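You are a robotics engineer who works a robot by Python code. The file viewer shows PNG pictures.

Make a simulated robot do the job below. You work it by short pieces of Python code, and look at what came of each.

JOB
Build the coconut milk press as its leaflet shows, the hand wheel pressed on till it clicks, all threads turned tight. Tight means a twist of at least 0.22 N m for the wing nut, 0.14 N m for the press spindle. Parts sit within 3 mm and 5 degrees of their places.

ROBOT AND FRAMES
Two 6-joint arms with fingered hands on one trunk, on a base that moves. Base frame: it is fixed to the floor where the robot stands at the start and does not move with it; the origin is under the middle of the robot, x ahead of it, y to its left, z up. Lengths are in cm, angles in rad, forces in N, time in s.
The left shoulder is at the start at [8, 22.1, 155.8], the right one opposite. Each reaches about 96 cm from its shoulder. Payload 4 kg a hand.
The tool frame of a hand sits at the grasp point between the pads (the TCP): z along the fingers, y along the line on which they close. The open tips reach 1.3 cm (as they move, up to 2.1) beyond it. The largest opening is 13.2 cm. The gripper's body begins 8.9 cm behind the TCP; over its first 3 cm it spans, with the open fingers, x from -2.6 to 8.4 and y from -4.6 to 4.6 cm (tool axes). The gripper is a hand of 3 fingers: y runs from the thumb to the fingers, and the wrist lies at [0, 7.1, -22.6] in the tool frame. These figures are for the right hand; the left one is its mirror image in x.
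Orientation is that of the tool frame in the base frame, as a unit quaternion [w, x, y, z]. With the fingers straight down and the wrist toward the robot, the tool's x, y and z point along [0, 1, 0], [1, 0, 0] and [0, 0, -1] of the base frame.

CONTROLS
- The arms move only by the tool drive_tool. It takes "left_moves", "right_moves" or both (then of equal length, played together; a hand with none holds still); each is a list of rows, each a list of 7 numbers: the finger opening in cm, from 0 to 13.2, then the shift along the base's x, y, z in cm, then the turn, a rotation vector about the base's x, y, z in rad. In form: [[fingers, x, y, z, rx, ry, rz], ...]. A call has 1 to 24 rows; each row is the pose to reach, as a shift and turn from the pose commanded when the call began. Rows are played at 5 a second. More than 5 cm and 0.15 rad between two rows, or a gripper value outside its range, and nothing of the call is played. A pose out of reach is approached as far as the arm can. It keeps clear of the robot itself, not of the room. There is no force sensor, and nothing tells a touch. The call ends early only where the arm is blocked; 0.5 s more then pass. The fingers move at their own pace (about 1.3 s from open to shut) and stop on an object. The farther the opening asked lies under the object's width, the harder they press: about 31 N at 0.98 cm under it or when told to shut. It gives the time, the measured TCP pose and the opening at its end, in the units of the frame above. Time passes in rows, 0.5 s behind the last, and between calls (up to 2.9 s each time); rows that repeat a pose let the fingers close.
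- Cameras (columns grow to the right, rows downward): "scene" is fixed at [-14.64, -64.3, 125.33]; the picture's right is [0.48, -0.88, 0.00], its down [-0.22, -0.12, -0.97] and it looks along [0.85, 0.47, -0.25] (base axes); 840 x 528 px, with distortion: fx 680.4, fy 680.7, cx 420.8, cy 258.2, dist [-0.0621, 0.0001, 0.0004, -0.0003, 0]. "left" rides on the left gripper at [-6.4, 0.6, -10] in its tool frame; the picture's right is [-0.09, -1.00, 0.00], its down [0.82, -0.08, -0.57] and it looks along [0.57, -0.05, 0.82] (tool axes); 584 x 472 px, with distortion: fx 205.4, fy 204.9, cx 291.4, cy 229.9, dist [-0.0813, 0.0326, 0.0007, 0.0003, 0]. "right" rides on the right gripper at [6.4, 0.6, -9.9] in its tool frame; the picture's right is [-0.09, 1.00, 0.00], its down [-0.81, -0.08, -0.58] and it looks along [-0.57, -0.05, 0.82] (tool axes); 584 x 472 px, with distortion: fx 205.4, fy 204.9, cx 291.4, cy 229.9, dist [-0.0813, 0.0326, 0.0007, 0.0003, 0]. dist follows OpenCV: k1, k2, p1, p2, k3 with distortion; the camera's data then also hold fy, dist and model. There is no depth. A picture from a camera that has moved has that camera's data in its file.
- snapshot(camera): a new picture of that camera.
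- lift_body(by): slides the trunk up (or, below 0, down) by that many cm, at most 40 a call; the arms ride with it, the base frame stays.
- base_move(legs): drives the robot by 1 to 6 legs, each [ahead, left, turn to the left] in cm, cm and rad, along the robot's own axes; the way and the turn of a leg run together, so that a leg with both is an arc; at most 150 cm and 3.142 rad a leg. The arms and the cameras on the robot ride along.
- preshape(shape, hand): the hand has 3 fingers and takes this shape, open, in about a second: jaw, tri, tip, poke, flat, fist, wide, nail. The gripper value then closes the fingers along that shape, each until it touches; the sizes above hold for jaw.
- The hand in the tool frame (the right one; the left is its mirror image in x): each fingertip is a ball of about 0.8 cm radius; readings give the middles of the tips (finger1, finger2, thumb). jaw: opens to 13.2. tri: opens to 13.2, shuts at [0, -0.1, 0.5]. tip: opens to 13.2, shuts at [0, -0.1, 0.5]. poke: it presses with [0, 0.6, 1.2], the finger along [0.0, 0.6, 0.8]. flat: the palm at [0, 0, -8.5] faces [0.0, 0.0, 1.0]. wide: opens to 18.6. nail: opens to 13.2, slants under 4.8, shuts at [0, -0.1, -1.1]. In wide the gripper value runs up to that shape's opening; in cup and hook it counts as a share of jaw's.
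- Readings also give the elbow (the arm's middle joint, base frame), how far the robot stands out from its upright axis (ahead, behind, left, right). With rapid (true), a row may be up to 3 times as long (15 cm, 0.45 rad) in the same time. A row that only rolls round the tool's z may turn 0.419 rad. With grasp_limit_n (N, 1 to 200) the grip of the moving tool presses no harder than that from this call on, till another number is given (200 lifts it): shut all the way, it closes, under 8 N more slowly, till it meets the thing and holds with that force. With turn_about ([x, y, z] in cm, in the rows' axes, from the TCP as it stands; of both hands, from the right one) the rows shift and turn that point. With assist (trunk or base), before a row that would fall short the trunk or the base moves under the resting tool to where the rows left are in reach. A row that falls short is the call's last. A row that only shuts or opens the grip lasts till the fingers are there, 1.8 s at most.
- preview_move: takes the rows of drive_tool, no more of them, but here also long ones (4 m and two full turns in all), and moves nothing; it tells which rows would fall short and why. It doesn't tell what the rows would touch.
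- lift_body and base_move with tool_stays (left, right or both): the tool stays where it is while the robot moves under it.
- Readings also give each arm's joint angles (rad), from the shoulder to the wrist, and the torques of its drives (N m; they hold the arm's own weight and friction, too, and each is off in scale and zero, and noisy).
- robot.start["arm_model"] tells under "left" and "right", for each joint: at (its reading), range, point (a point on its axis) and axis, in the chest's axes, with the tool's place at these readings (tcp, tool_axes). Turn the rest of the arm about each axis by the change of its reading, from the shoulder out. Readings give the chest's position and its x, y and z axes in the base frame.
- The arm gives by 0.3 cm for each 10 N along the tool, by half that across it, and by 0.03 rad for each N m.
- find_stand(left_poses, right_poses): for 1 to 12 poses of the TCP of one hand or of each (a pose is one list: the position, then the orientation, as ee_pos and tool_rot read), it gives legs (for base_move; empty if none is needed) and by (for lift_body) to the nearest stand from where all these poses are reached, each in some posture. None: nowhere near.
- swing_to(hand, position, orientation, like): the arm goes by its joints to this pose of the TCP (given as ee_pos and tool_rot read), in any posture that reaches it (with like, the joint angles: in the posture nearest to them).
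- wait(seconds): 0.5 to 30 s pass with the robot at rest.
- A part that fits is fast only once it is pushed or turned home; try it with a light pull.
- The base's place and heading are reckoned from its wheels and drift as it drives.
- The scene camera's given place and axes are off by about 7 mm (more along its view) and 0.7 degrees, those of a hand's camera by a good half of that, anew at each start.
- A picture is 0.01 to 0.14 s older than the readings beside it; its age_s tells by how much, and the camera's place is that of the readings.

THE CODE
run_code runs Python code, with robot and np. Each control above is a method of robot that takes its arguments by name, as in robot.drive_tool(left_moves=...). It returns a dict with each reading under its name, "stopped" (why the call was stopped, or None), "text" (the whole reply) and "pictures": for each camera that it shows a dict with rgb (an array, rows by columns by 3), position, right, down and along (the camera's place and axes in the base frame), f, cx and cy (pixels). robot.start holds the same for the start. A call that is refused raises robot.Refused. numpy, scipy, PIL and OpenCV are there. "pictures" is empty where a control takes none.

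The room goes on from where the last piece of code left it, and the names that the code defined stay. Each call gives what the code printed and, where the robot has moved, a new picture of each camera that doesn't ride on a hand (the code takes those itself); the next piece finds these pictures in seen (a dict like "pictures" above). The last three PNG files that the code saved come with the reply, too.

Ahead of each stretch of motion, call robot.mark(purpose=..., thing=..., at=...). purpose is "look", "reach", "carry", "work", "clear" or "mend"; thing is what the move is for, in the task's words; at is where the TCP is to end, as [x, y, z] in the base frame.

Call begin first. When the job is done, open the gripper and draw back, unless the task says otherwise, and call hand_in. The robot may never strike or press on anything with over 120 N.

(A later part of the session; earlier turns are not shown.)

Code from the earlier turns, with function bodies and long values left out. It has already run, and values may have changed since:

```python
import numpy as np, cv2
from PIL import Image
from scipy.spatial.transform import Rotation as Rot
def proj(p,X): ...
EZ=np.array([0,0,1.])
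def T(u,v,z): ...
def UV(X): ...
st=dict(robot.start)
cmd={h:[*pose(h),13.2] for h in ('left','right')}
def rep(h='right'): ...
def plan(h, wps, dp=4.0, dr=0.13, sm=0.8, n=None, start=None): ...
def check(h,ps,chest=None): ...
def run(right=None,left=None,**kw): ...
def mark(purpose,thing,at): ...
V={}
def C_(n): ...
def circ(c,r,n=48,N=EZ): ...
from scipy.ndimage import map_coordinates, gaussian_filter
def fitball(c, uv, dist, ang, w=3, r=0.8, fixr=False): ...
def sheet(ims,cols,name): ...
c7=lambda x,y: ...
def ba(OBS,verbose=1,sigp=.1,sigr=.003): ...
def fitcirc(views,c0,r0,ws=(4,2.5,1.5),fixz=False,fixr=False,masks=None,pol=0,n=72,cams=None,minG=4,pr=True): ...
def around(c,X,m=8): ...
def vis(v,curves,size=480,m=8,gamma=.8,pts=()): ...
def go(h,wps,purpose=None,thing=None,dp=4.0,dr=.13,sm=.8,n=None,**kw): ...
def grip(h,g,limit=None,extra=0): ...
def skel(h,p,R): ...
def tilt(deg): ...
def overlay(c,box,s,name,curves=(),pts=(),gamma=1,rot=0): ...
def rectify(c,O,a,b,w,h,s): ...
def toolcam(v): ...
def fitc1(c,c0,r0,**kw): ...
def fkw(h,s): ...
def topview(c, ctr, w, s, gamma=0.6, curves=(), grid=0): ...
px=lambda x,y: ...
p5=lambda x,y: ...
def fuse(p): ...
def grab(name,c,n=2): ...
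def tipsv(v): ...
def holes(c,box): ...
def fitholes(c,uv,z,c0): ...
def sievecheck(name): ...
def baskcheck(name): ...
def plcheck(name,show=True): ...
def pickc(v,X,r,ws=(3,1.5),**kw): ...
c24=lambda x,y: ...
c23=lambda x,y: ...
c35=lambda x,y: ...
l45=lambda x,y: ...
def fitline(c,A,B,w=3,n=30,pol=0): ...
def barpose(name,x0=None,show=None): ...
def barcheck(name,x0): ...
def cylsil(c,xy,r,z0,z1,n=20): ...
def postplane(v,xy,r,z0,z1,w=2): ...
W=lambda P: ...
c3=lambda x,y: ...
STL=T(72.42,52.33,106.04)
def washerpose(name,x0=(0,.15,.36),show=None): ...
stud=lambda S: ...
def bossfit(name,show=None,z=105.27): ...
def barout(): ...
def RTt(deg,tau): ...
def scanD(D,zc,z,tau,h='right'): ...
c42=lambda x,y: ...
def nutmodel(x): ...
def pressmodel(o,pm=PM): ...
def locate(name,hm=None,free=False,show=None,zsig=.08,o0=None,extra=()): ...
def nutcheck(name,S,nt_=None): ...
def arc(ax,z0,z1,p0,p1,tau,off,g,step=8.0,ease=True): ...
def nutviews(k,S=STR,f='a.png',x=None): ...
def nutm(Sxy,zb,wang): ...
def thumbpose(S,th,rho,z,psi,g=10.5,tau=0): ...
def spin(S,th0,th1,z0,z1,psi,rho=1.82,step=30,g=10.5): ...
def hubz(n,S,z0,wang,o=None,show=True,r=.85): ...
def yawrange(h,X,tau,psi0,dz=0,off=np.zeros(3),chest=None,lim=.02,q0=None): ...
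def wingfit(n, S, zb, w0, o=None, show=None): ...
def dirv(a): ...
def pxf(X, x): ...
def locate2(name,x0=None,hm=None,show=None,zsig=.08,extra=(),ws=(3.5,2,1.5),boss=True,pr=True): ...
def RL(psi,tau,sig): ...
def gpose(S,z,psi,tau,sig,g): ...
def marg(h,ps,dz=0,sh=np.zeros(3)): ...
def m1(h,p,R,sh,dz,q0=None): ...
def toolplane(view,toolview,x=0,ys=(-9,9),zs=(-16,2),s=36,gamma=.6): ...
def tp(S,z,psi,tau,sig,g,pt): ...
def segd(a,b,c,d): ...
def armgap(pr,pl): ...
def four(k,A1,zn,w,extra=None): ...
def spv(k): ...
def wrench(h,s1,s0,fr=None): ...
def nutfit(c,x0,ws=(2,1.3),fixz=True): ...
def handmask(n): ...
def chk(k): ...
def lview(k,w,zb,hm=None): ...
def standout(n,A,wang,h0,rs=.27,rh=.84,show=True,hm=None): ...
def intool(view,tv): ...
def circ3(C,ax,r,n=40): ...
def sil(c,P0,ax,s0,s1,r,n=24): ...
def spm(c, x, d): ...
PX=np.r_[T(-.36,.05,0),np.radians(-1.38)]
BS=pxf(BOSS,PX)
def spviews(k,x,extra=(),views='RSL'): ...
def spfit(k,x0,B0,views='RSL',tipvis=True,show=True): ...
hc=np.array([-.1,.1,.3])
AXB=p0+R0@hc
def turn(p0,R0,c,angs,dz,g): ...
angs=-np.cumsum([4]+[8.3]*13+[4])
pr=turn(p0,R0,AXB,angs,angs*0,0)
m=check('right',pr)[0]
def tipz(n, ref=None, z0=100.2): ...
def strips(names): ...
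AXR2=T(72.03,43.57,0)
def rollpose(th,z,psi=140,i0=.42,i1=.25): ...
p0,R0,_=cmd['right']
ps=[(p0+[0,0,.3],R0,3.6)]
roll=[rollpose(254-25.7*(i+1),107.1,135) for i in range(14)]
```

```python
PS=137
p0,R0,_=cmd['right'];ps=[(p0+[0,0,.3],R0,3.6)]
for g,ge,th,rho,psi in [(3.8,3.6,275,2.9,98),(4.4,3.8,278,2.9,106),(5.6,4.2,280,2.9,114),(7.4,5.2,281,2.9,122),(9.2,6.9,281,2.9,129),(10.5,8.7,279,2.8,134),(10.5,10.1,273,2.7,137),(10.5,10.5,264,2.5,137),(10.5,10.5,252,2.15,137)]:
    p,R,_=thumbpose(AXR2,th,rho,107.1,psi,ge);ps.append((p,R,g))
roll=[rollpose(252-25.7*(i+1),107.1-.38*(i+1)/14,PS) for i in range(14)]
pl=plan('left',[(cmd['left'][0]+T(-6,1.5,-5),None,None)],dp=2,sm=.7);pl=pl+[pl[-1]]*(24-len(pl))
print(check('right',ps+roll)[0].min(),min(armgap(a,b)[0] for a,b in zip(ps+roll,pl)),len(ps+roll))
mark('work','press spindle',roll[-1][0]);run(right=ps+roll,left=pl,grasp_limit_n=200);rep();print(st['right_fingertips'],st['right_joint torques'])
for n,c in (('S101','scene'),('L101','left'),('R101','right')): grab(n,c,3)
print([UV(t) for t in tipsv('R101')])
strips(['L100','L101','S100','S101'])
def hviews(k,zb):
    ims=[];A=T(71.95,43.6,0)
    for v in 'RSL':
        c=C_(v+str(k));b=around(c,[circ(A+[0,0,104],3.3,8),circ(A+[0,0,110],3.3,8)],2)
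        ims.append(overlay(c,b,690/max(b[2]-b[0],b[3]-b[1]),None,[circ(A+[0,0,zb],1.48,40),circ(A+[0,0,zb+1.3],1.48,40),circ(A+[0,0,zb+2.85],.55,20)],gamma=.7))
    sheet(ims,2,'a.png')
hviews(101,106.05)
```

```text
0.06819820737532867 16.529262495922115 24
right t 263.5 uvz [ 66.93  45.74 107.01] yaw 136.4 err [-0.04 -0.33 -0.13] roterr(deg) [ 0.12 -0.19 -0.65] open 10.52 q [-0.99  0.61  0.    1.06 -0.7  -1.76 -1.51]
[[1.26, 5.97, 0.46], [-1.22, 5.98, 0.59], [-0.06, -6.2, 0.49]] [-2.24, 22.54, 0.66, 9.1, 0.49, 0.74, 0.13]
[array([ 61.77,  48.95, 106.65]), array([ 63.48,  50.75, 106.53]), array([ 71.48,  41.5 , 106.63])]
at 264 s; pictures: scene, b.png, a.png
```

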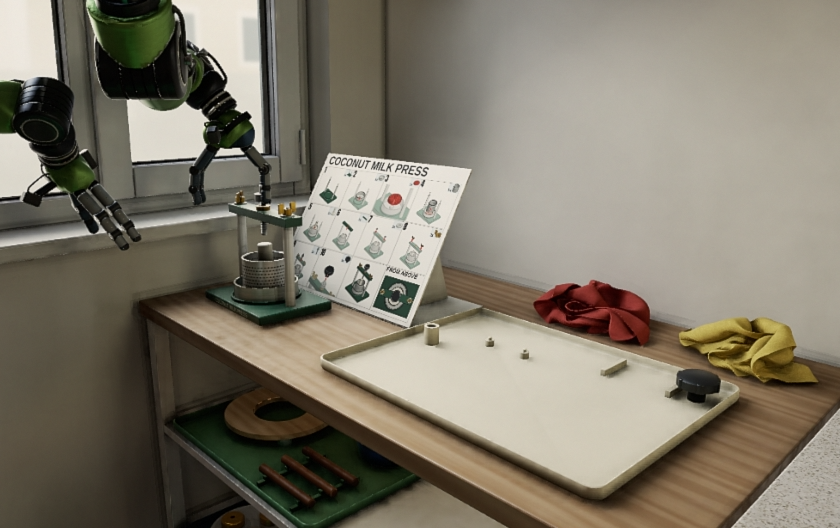

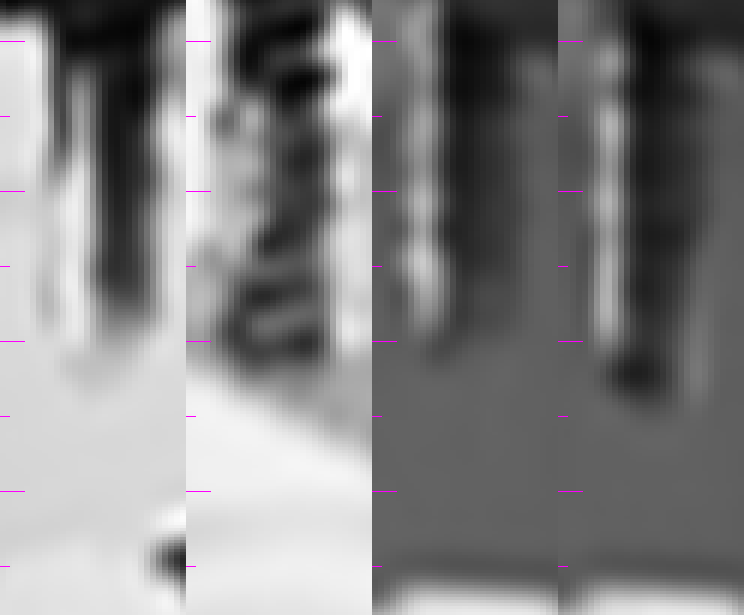

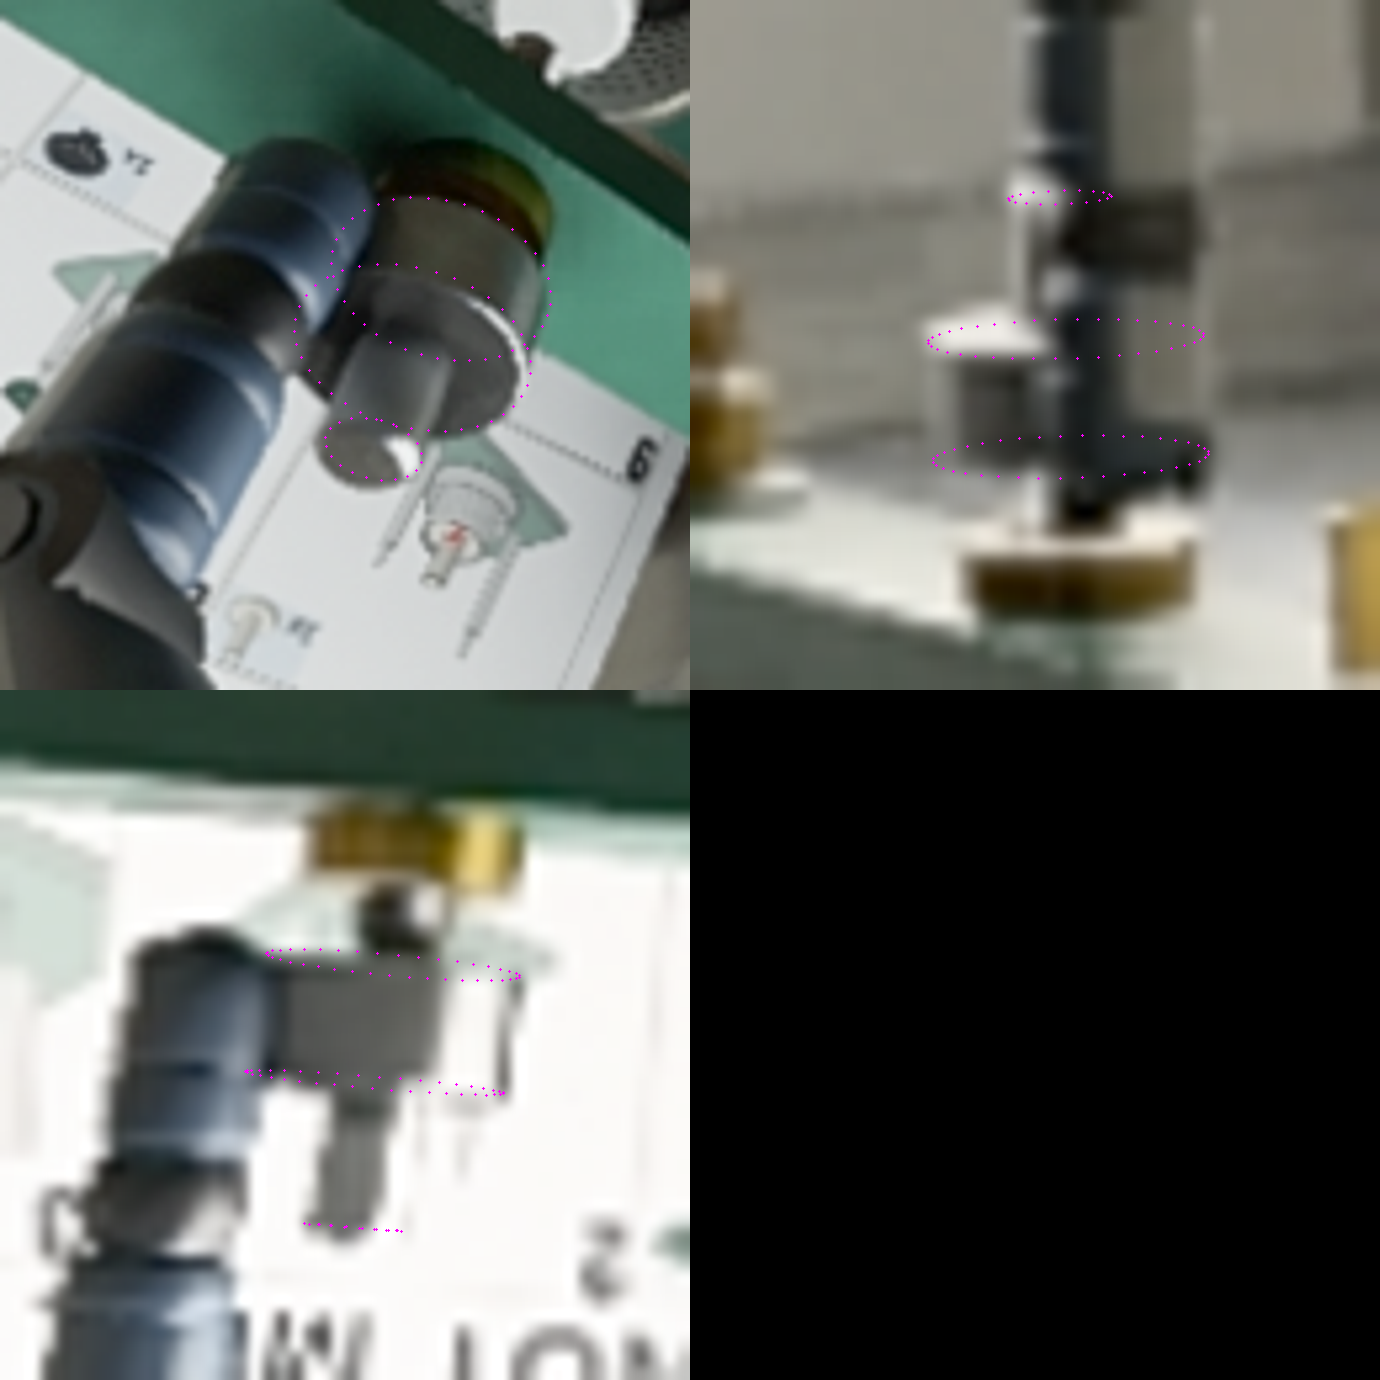

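```python
N=37;roll=[]
for i in range(N):
    t=(i+1)/N;s=np.clip((i+1-(N-15))/15,0,1);psi=PS+(200-PS)*(s*s*(3-2*s))
    roll.append(rollpose(252-952*t,106.8-.78*t,psi))
print(check('right',roll)[0].min(),min(armgap(a,cmd['left'])[0] for a in roll))
mark('work','press spindle',roll[-1][0]);run(right=roll);rep();print(st['right_fingertips'],st['right_joint torques'])
for n,c in (('S102','scene'),('L102','left'),('R102','right')): grab(n,c,3)
print([UV(t) for t in tipsv('R102')])
strips(['L101','L102','S100','S101','S102'])
hviews(102,105.3)
```

```text
0.24822102685884895 16.44995134343524
right t 272.3 uvz [ 67.69  42.09 106.27] yaw -160.5 err [-0.04  0.06 -0.17] roterr(deg) [ 0.05  0.1  -0.54] open 10.68 q [-0.87  0.33  0.    1.49 -0.35 -1.22 -2.6 ]
[[1.26, 5.97, 0.46], [-1.22, 5.98, 0.59], [0.0, -6.75, 0.3]] [0.12, 13.4, 0.27, 7.85, 0.15, -0.45, 0.03]
[array([ 62.52,  38.94, 105.84]), array([ 61.68,  41.27, 105.71]), array([ 74.09,  44.37, 105.97])]
at 272 s; pictures: scene, b.png, a.png
```

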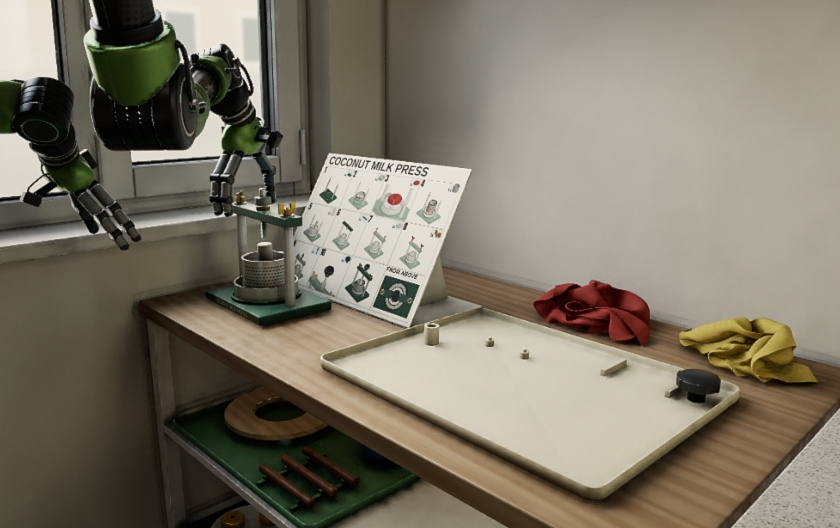

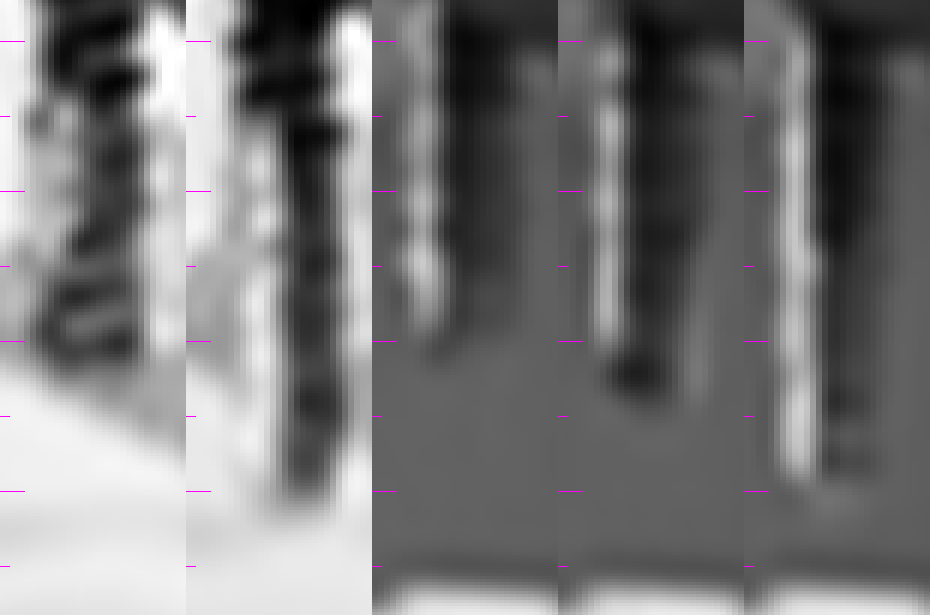

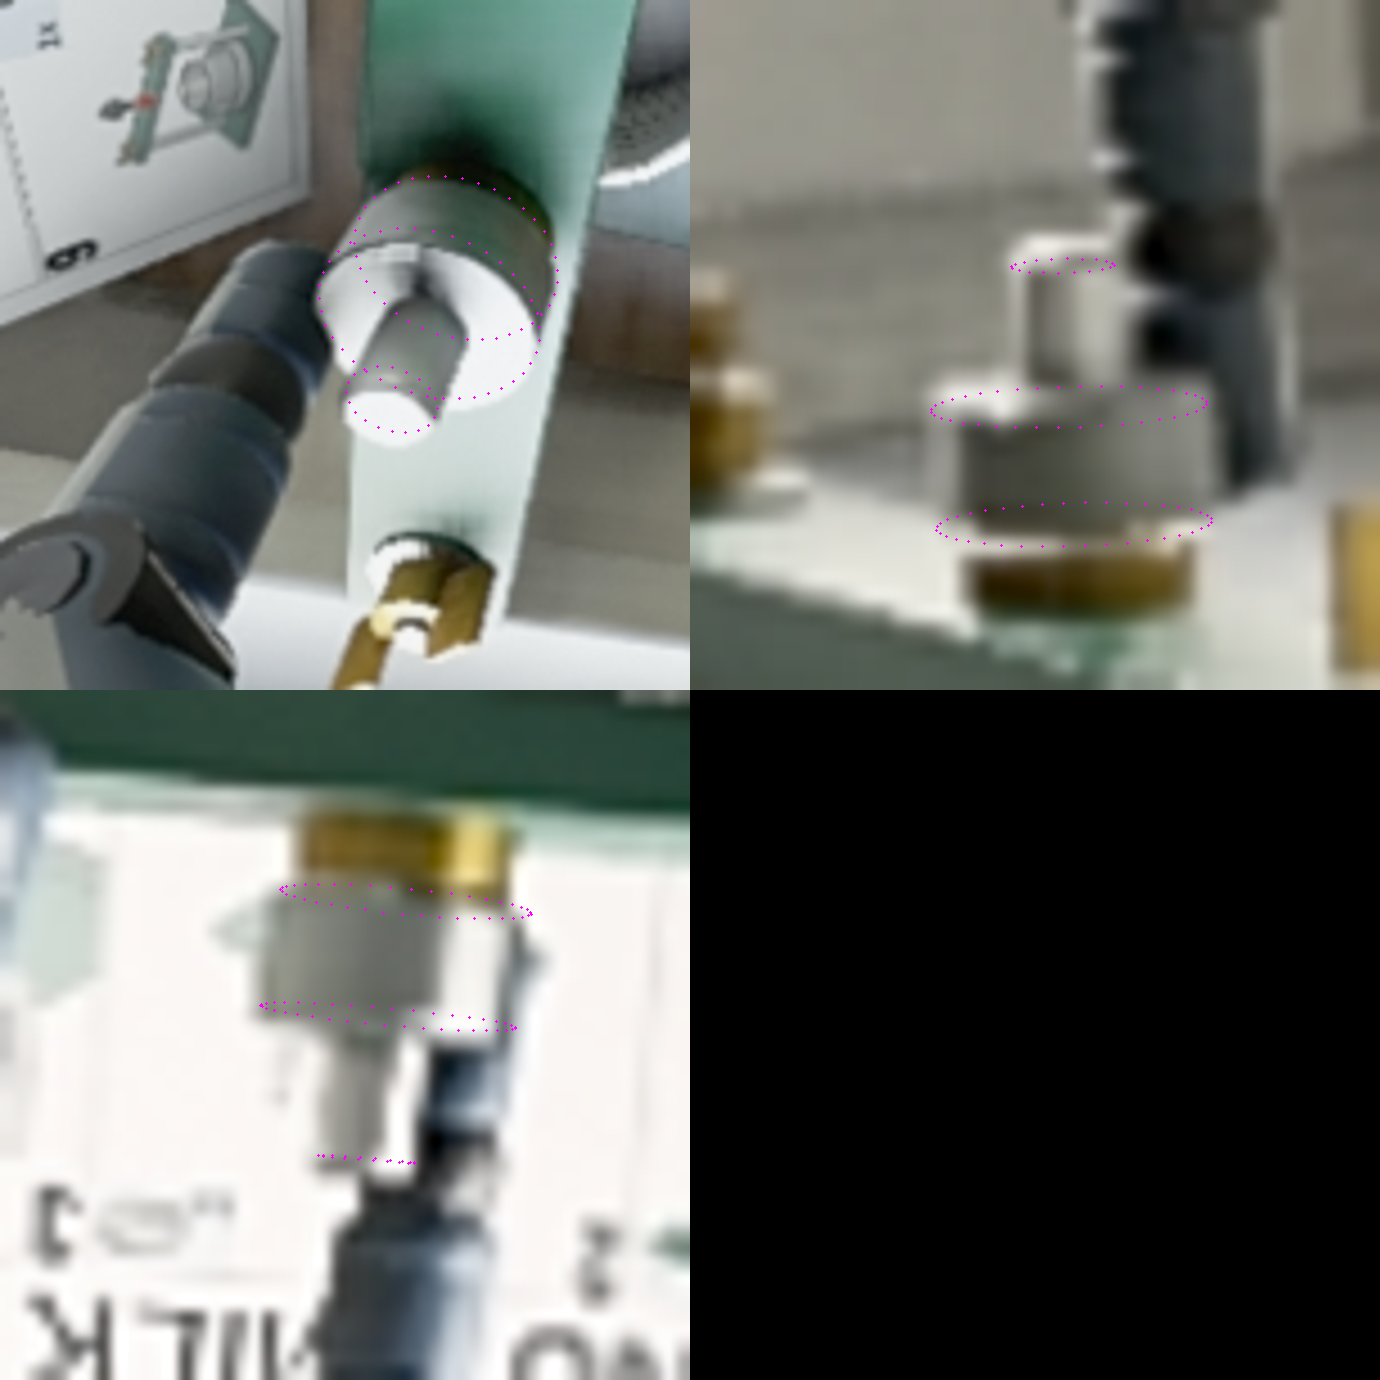

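```python
roll=[rollpose(20-360*(i+1)/14,106.02-.06*(i+1)/14,200+8*min(1,(i+1)/8)) for i in range(14)]
print(check('right',roll)[0].min())
mark('work','press spindle',roll[-1][0]);run(right=roll);rep();print(st['right_fingertips'],st['right_joint torques'])
for n,c in (('S103','scene'),('L103','left'),('R103','right')): grab(n,c,3)
print([UV(t) for t in tipsv('R103')])
strips(['L102','L103','S102','S103'])
hviews(103,105.3)
```

```text
0.2129956229899399
right t 275.7 uvz [ 68.19  41.49 106.46] yaw -152.0 err [0.1  0.25 0.08] roterr(deg) [ 0.38  0.34 -0.02] open 10.67 q [-0.84  0.32  0.    1.52 -0.23 -1.18 -2.78]
[[1.26, 5.97, 0.46], [-1.22, 5.98, 0.59], [0.0, -6.54, 0.41]] [1.76, 12.67, 0.06, 7.99, -0.08, -0.75, -0.16]
[array([ 63.5 ,  37.61, 105.95]), array([ 62.33,  39.8 , 105.84]), array([ 73.96,  44.59, 105.98])]
at 276 s; pictures: scene, b.png, a.png
```

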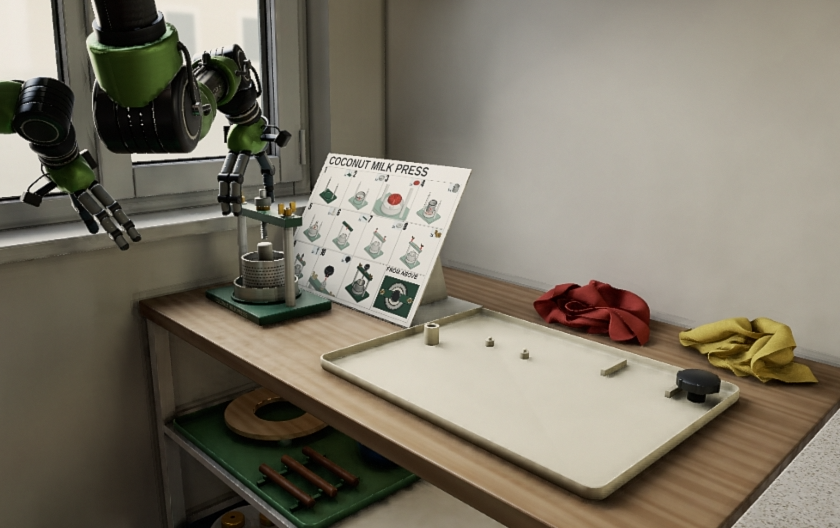

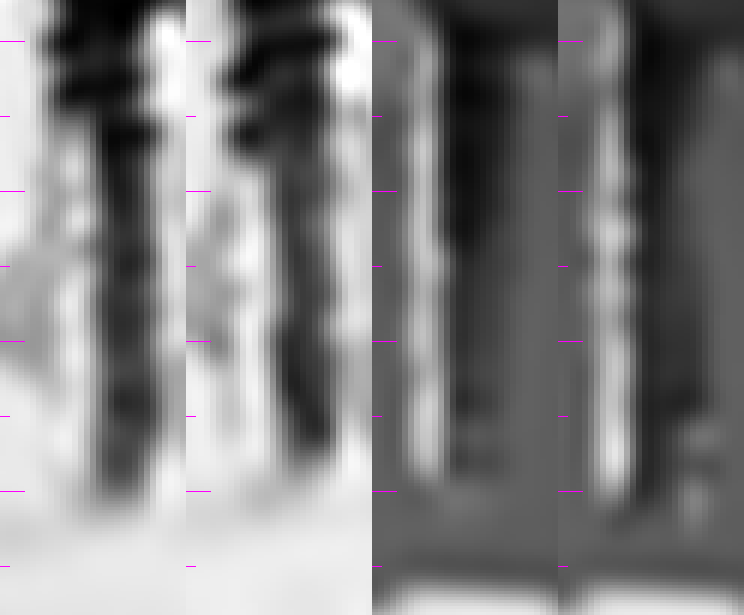

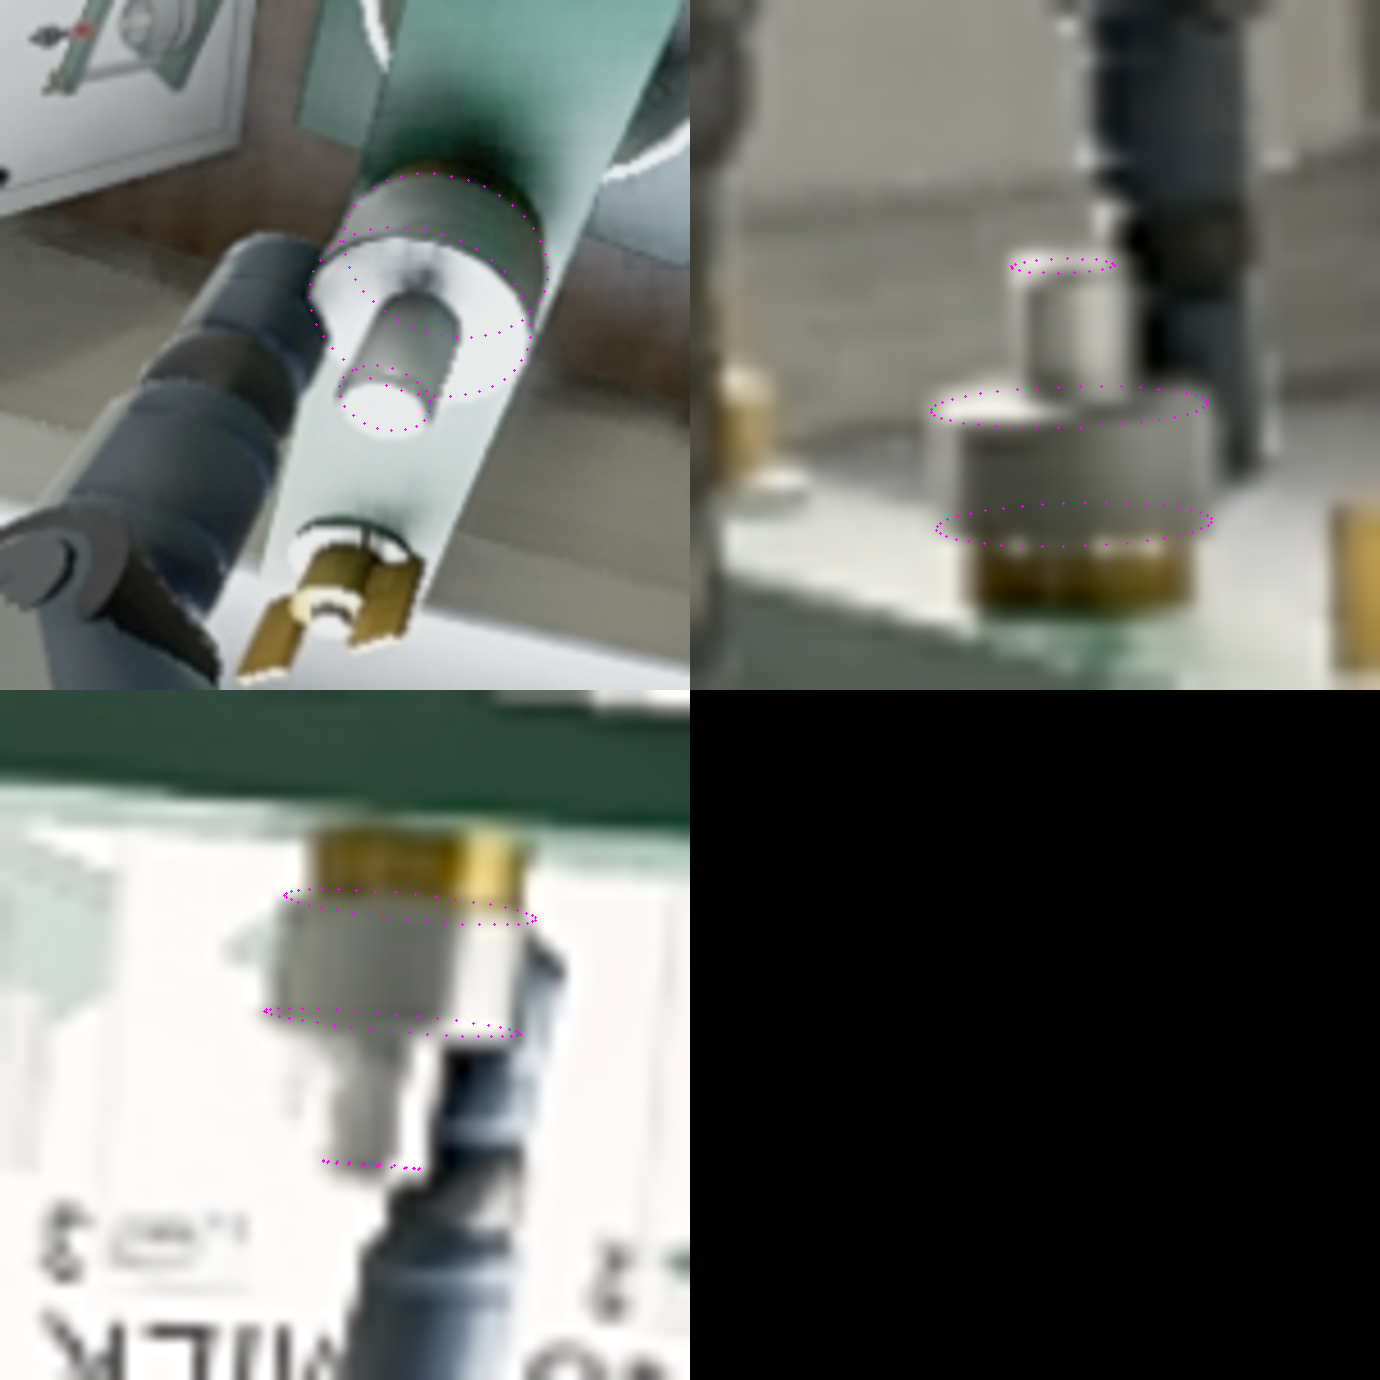

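```python
AXG=T(71.99,43.58,0);PTG=(0,.12,.45);ps=[]
for g,ge,rho in [(10.5,10.5,2.6),(9.2,8.6,2.7),(7.4,6.6,2.8),(5.6,4.8,2.8),(4.0,3.7,2.7)]:
    p,R,_=thumbpose(AXG,27,rho,106.0,208,ge);ps.append((p,R,g))
ps+=[tp(AXG,105.97,208,0,0,g,PTG) for g in (3.2,3.0)]
print(check('right',ps)[0].min())
mark('reach','press spindle',ps[-1][0]);run(right=ps);rep();sfree=dict(st);print(st['right_fingertips'],st['right_joint torques'])
ps=[tp(AXG,105.97,208,0,0,0,PTG)]*2+[tp(AXG,105.97,p_,0,0,0,PTG) for p_ in (205,198,190,182,174,170)]
mark('work','press spindle',ps[-1][0]);run(right=ps,grasp_limit_n=14);rep();print(st['right_fingertips'],st['right_joint torques'])
for n,c in (('S104','scene'),('L104','left'),('R104','right')): grab(n,c,3)
wrench('right',st,sfree);locate2('R104',hm=handmask('R104'),zsig=.03,boss=False)
hviews(104,105.3)
```

```text
0.20496587450611203
right t 278.9 uvz [ 71.99  43.67 106.45] yaw -152.3 err [-0.11  0.04  0.03] roterr(deg) [ 0.13  0.32 -0.34] open 3.0 q [-0.81  0.44  0.    1.34 -0.22 -1.12 -2.79]
[[1.24, 2.33, 0.56], [-1.2, 2.29, 0.55], [-0.04, -2.46, 0.45]] [1.02, 18.06, 0.73, 9.26, -0.16, 0.24, -0.02]
right t 281.6 uvz [ 72.13  43.35 106.41] yaw 170.1 err [ 0.03 -0.21 -0.01] roterr(deg) [0.39 0.27 0.1 ] open 2.3 q [-0.87  0.52  0.    1.21 -0.59 -1.37 -2.08]
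[[1.19, 1.54, 0.46], [-1.24, 1.99, 0.5], [0.06, -1.89, 0.34]] [0.08, 20.51, -0.19, 9.66, -0.4, 0.23, 0.1]
F [-0.56  0.27  3.36] M [-0.02 -0.02 -0.15] sd Mz 0.12
R104 press [-0.27  0.09 -0.12] yaw -1.56 med 0.11 [70, 59, 10, 8] R [ 71.54  34.83 105.92] B [ 71.98  43.59 105.13] L [ 72.39  52.41 105.92]
at 282 s; pictures: scene, a.png
```

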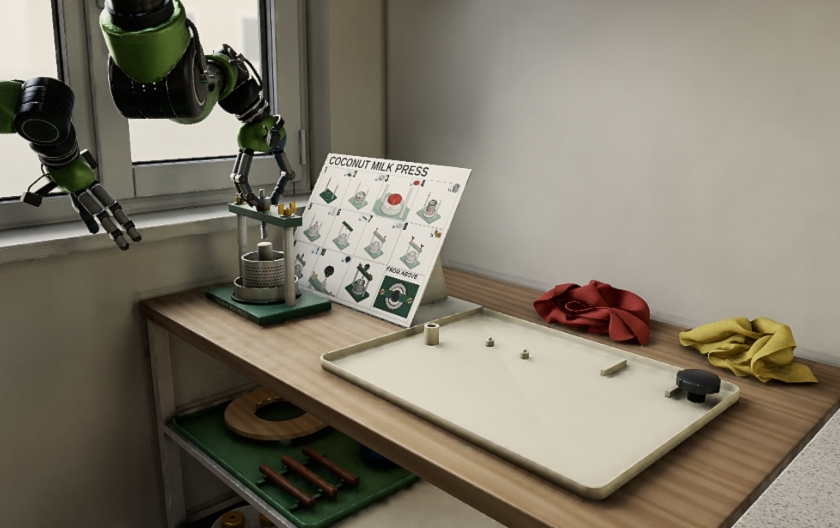

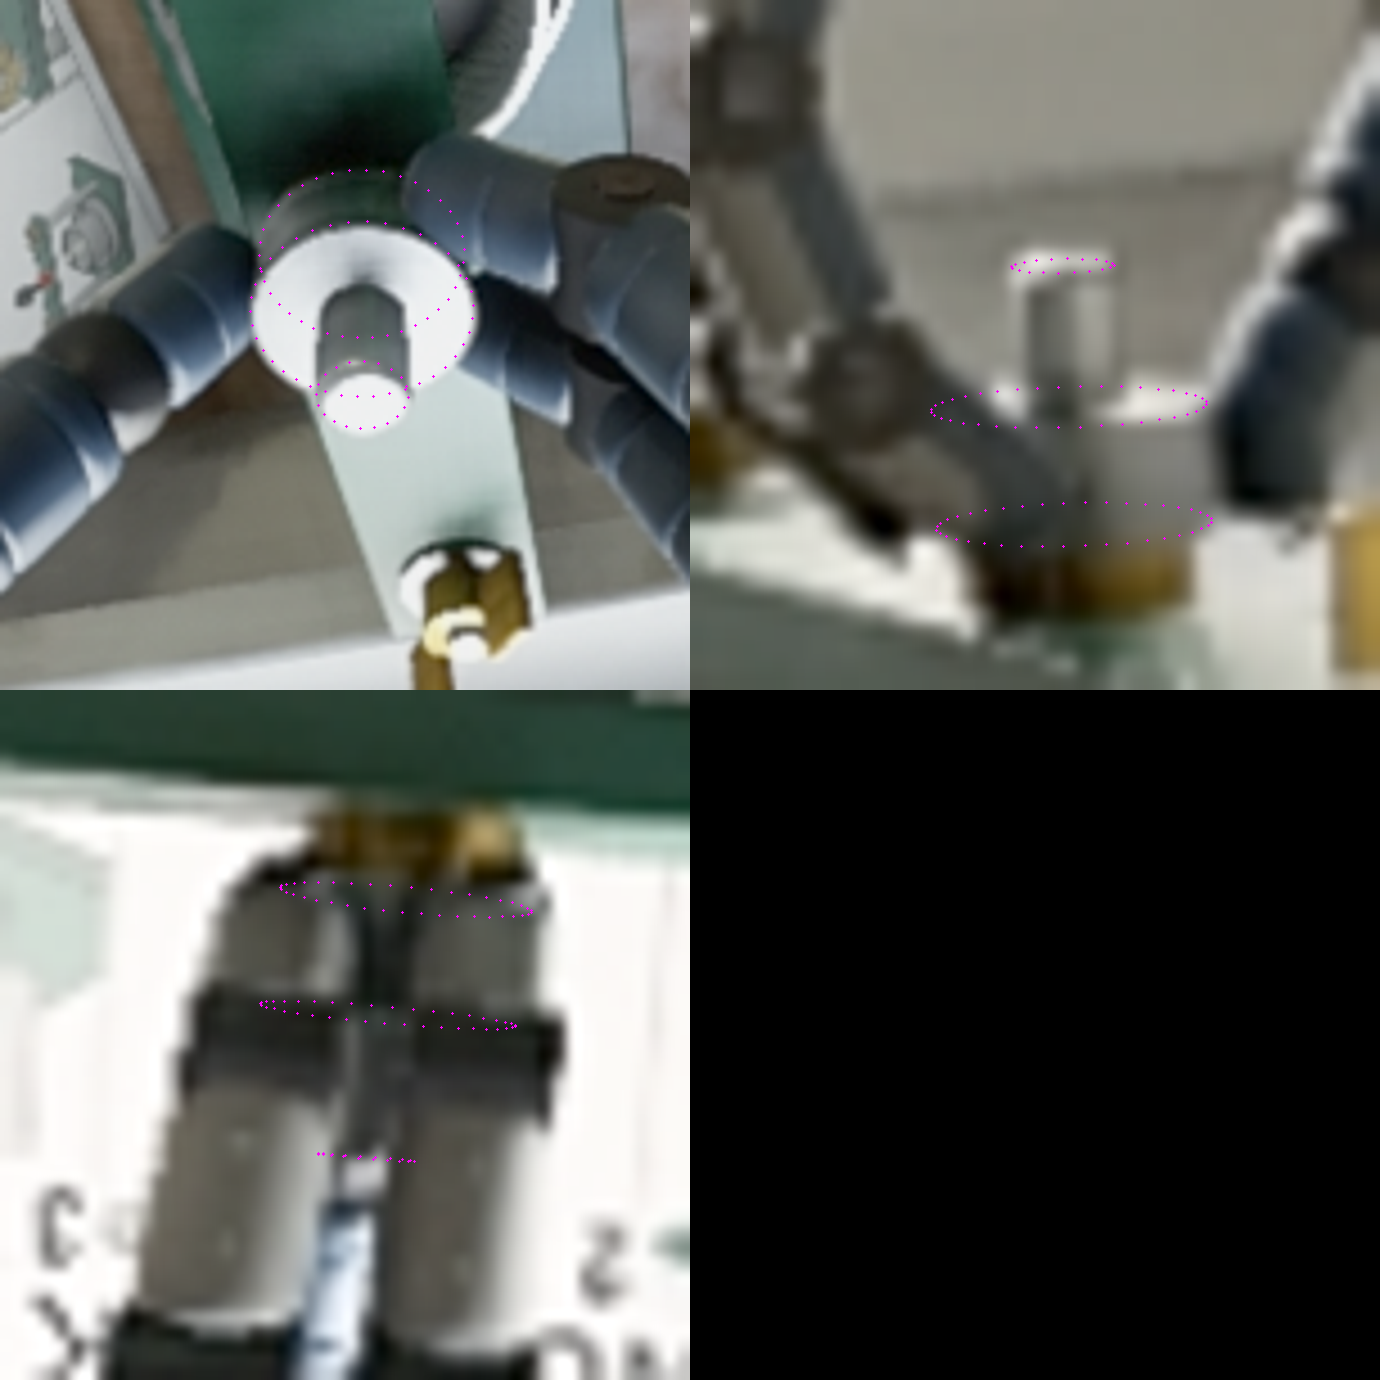

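```python
ps=[tp(AXG,105.97,p_,0,0,0,PTG) for p_ in (170,168,162,156,152)]
mark('work','press spindle',ps[-1][0]);run(right=ps,grasp_limit_n=200);rep();print(st['right_fingertips'],st['right_joint torques'])
for n,c in (('S105','scene'),('L105','left'),('R105','right')): grab(n,c,3)
wrench('right',st,sfree);wrench('right',st,V['R104']['st']);locate2('R105',hm=handmask('R105'),zsig=.03,boss=False)
hviews(105,105.3)
```

```text
right t 283.2 uvz [ 71.83  43.19 106.22] yaw 152.8 err [-0.27 -0.33 -0.2 ] roterr(deg) [0.03 0.32 0.82] open 2.19 q [-0.89  0.58  0.    1.1  -0.68 -1.52 -1.8 ]
[[1.18, 1.4, 0.41], [-1.24, 1.99, 0.5], [0.01, -1.84, 0.2]] [-0.85, 25.54, 0.55, 10.74, 0.1, 0.98, 0.76]
F [0.41 5.45 5.88] M [-0.02  0.01 -0.44] sd Mz 0.12
F [0.82 4.94 2.56] M [ 0.01  0.02 -0.31] sd Mz 0.12
R105 press [-0.25  0.05 -0.22] yaw -1.40 med 0.10 [62, 36, 14, 6] R [ 71.59  34.79 105.82] B [ 72.    43.55 105.03] L [ 72.39  52.38 105.82]
at 283 s; pictures: scene, a.png
```

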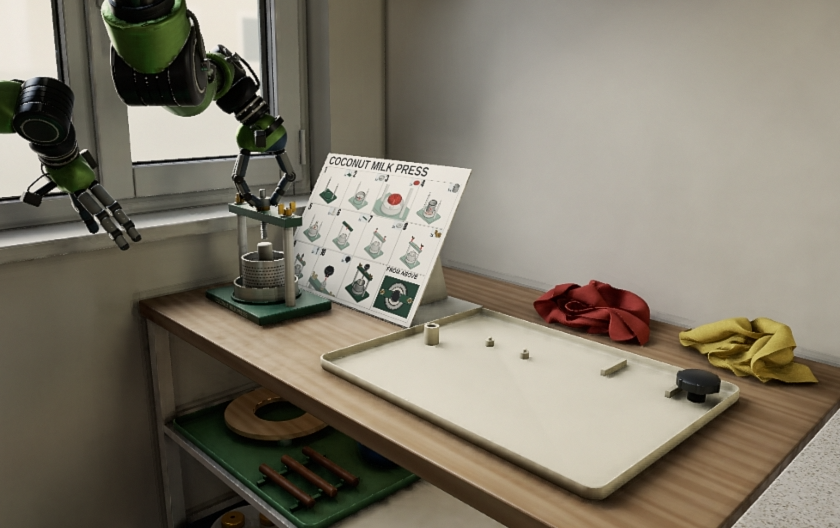

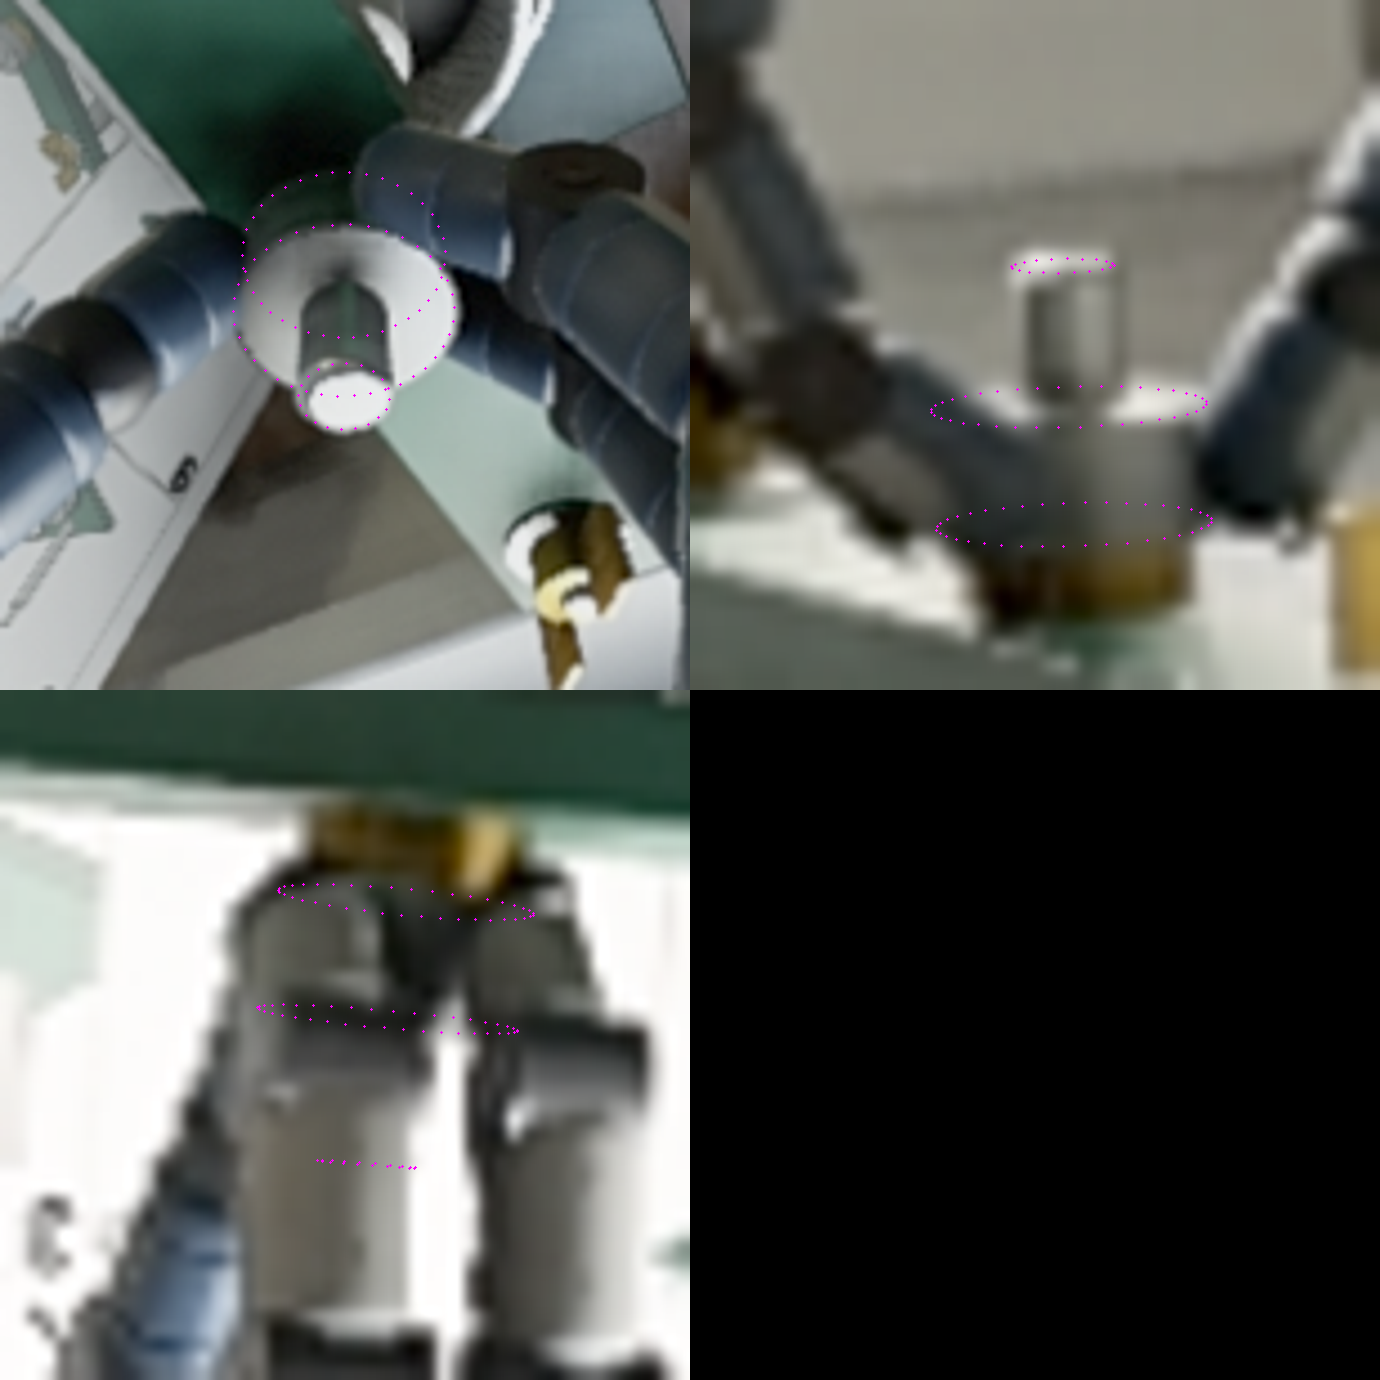

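```python
ps=[tp(AXG,105.97,152,0,0,4.6,PTG)]*2+[tp(AXG,106.4,152,0,0,4.8,PTG)]
mark('clear','press spindle',ps[-1][0]);run(right=ps);rep();print(st['right_fingertips'],st['right_joint torques'])
for n,c in (('S106','scene'),('L106','left'),('R106','right')): grab(n,c,3)
wrench('right',V['R105']['st'],st);x=locate2('R106',hm=handmask('R106'),zsig=.03,boss=False)
WH=T(91,-31,89.7);cand=[]
for n,v in V.items():
    if 'position' not in v or 'cam' not in v: continue
    try: c=C_(n)
    except Exception as e: continue
    d=WH-c['position']
    if d@c['along']<.45*np.linalg.norm(d): continue
    uv=proj(c,WH);H_,W_=c['rgb'].shape[:2]
    if 15<uv[0]<W_-15 and 15<uv[1]<H_-15 and v['cam']!='scene': cand.append((np.linalg.norm(d),n,uv))
cand.sort(key=lambda t:t[0]);print([(round(d),n) for d,n,_ in cand[:25]])
ims=[]
for n in [t[1] for t in cand[:8]]+['S106']:
    c=C_(n);b=around(c,[circ(WH,6,8),circ(WH-[0,0,3.2],6,8)],2);ims.append(overlay(c,b,460/max(b[2]-b[0],b[3]-b[1]),None,[circ(WH,2.75,30)],gamma=.55))
sheet(ims,3,'a.png')
```

```text
right t 285.1 uvz [ 72.11  43.35 106.73] yaw 151.9 err [ 0.02 -0.18 -0.12] roterr(deg) [ 0.32 -0.03 -0.1 ] open 4.78 q [-0.89  0.59  0.    1.11 -0.68 -1.54 -1.79]
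[[1.24, 3.23, 0.5], [-1.26, 3.14, 0.57], [0.01, -3.26, 0.43]] [1.43, 20.56, 0.35, 8.99, -0.52, -0.14, -0.12]
F [1.15 6.97 2.32] M [-0.01 -0.   -0.36] sd Mz 0.12
R106 press [-0.25  0.01 -0.18] yaw -1.42 med 0.16 [68, 52, 14, 7] R [ 71.59  34.75 105.86] B [ 72.    43.51 105.07] L [ 72.39  52.33 105.86]
[(22, 'R5'), (24, 'R4'), (25, 'R6'), (26, 'R26'), (28, 'R25'), (32, 'R32'), (32, 'R34'), (33, 'R80'), (36, 'R84'), (36, 'R95'), (39, 'R3'), (50, 'L82'), (50, 'L83'), (50, 'L81'), (51, 'L80'), (51, 'L84'), (51, 'R2'), (55, 'R1'), (77, 'L77'), (78, 'L78'), (78, 'L79'), (90, 'L90'), (91, 'L89'), (94, 'L93'), (95, 'L85')]
at 285 s; pictures: scene, a.png
```

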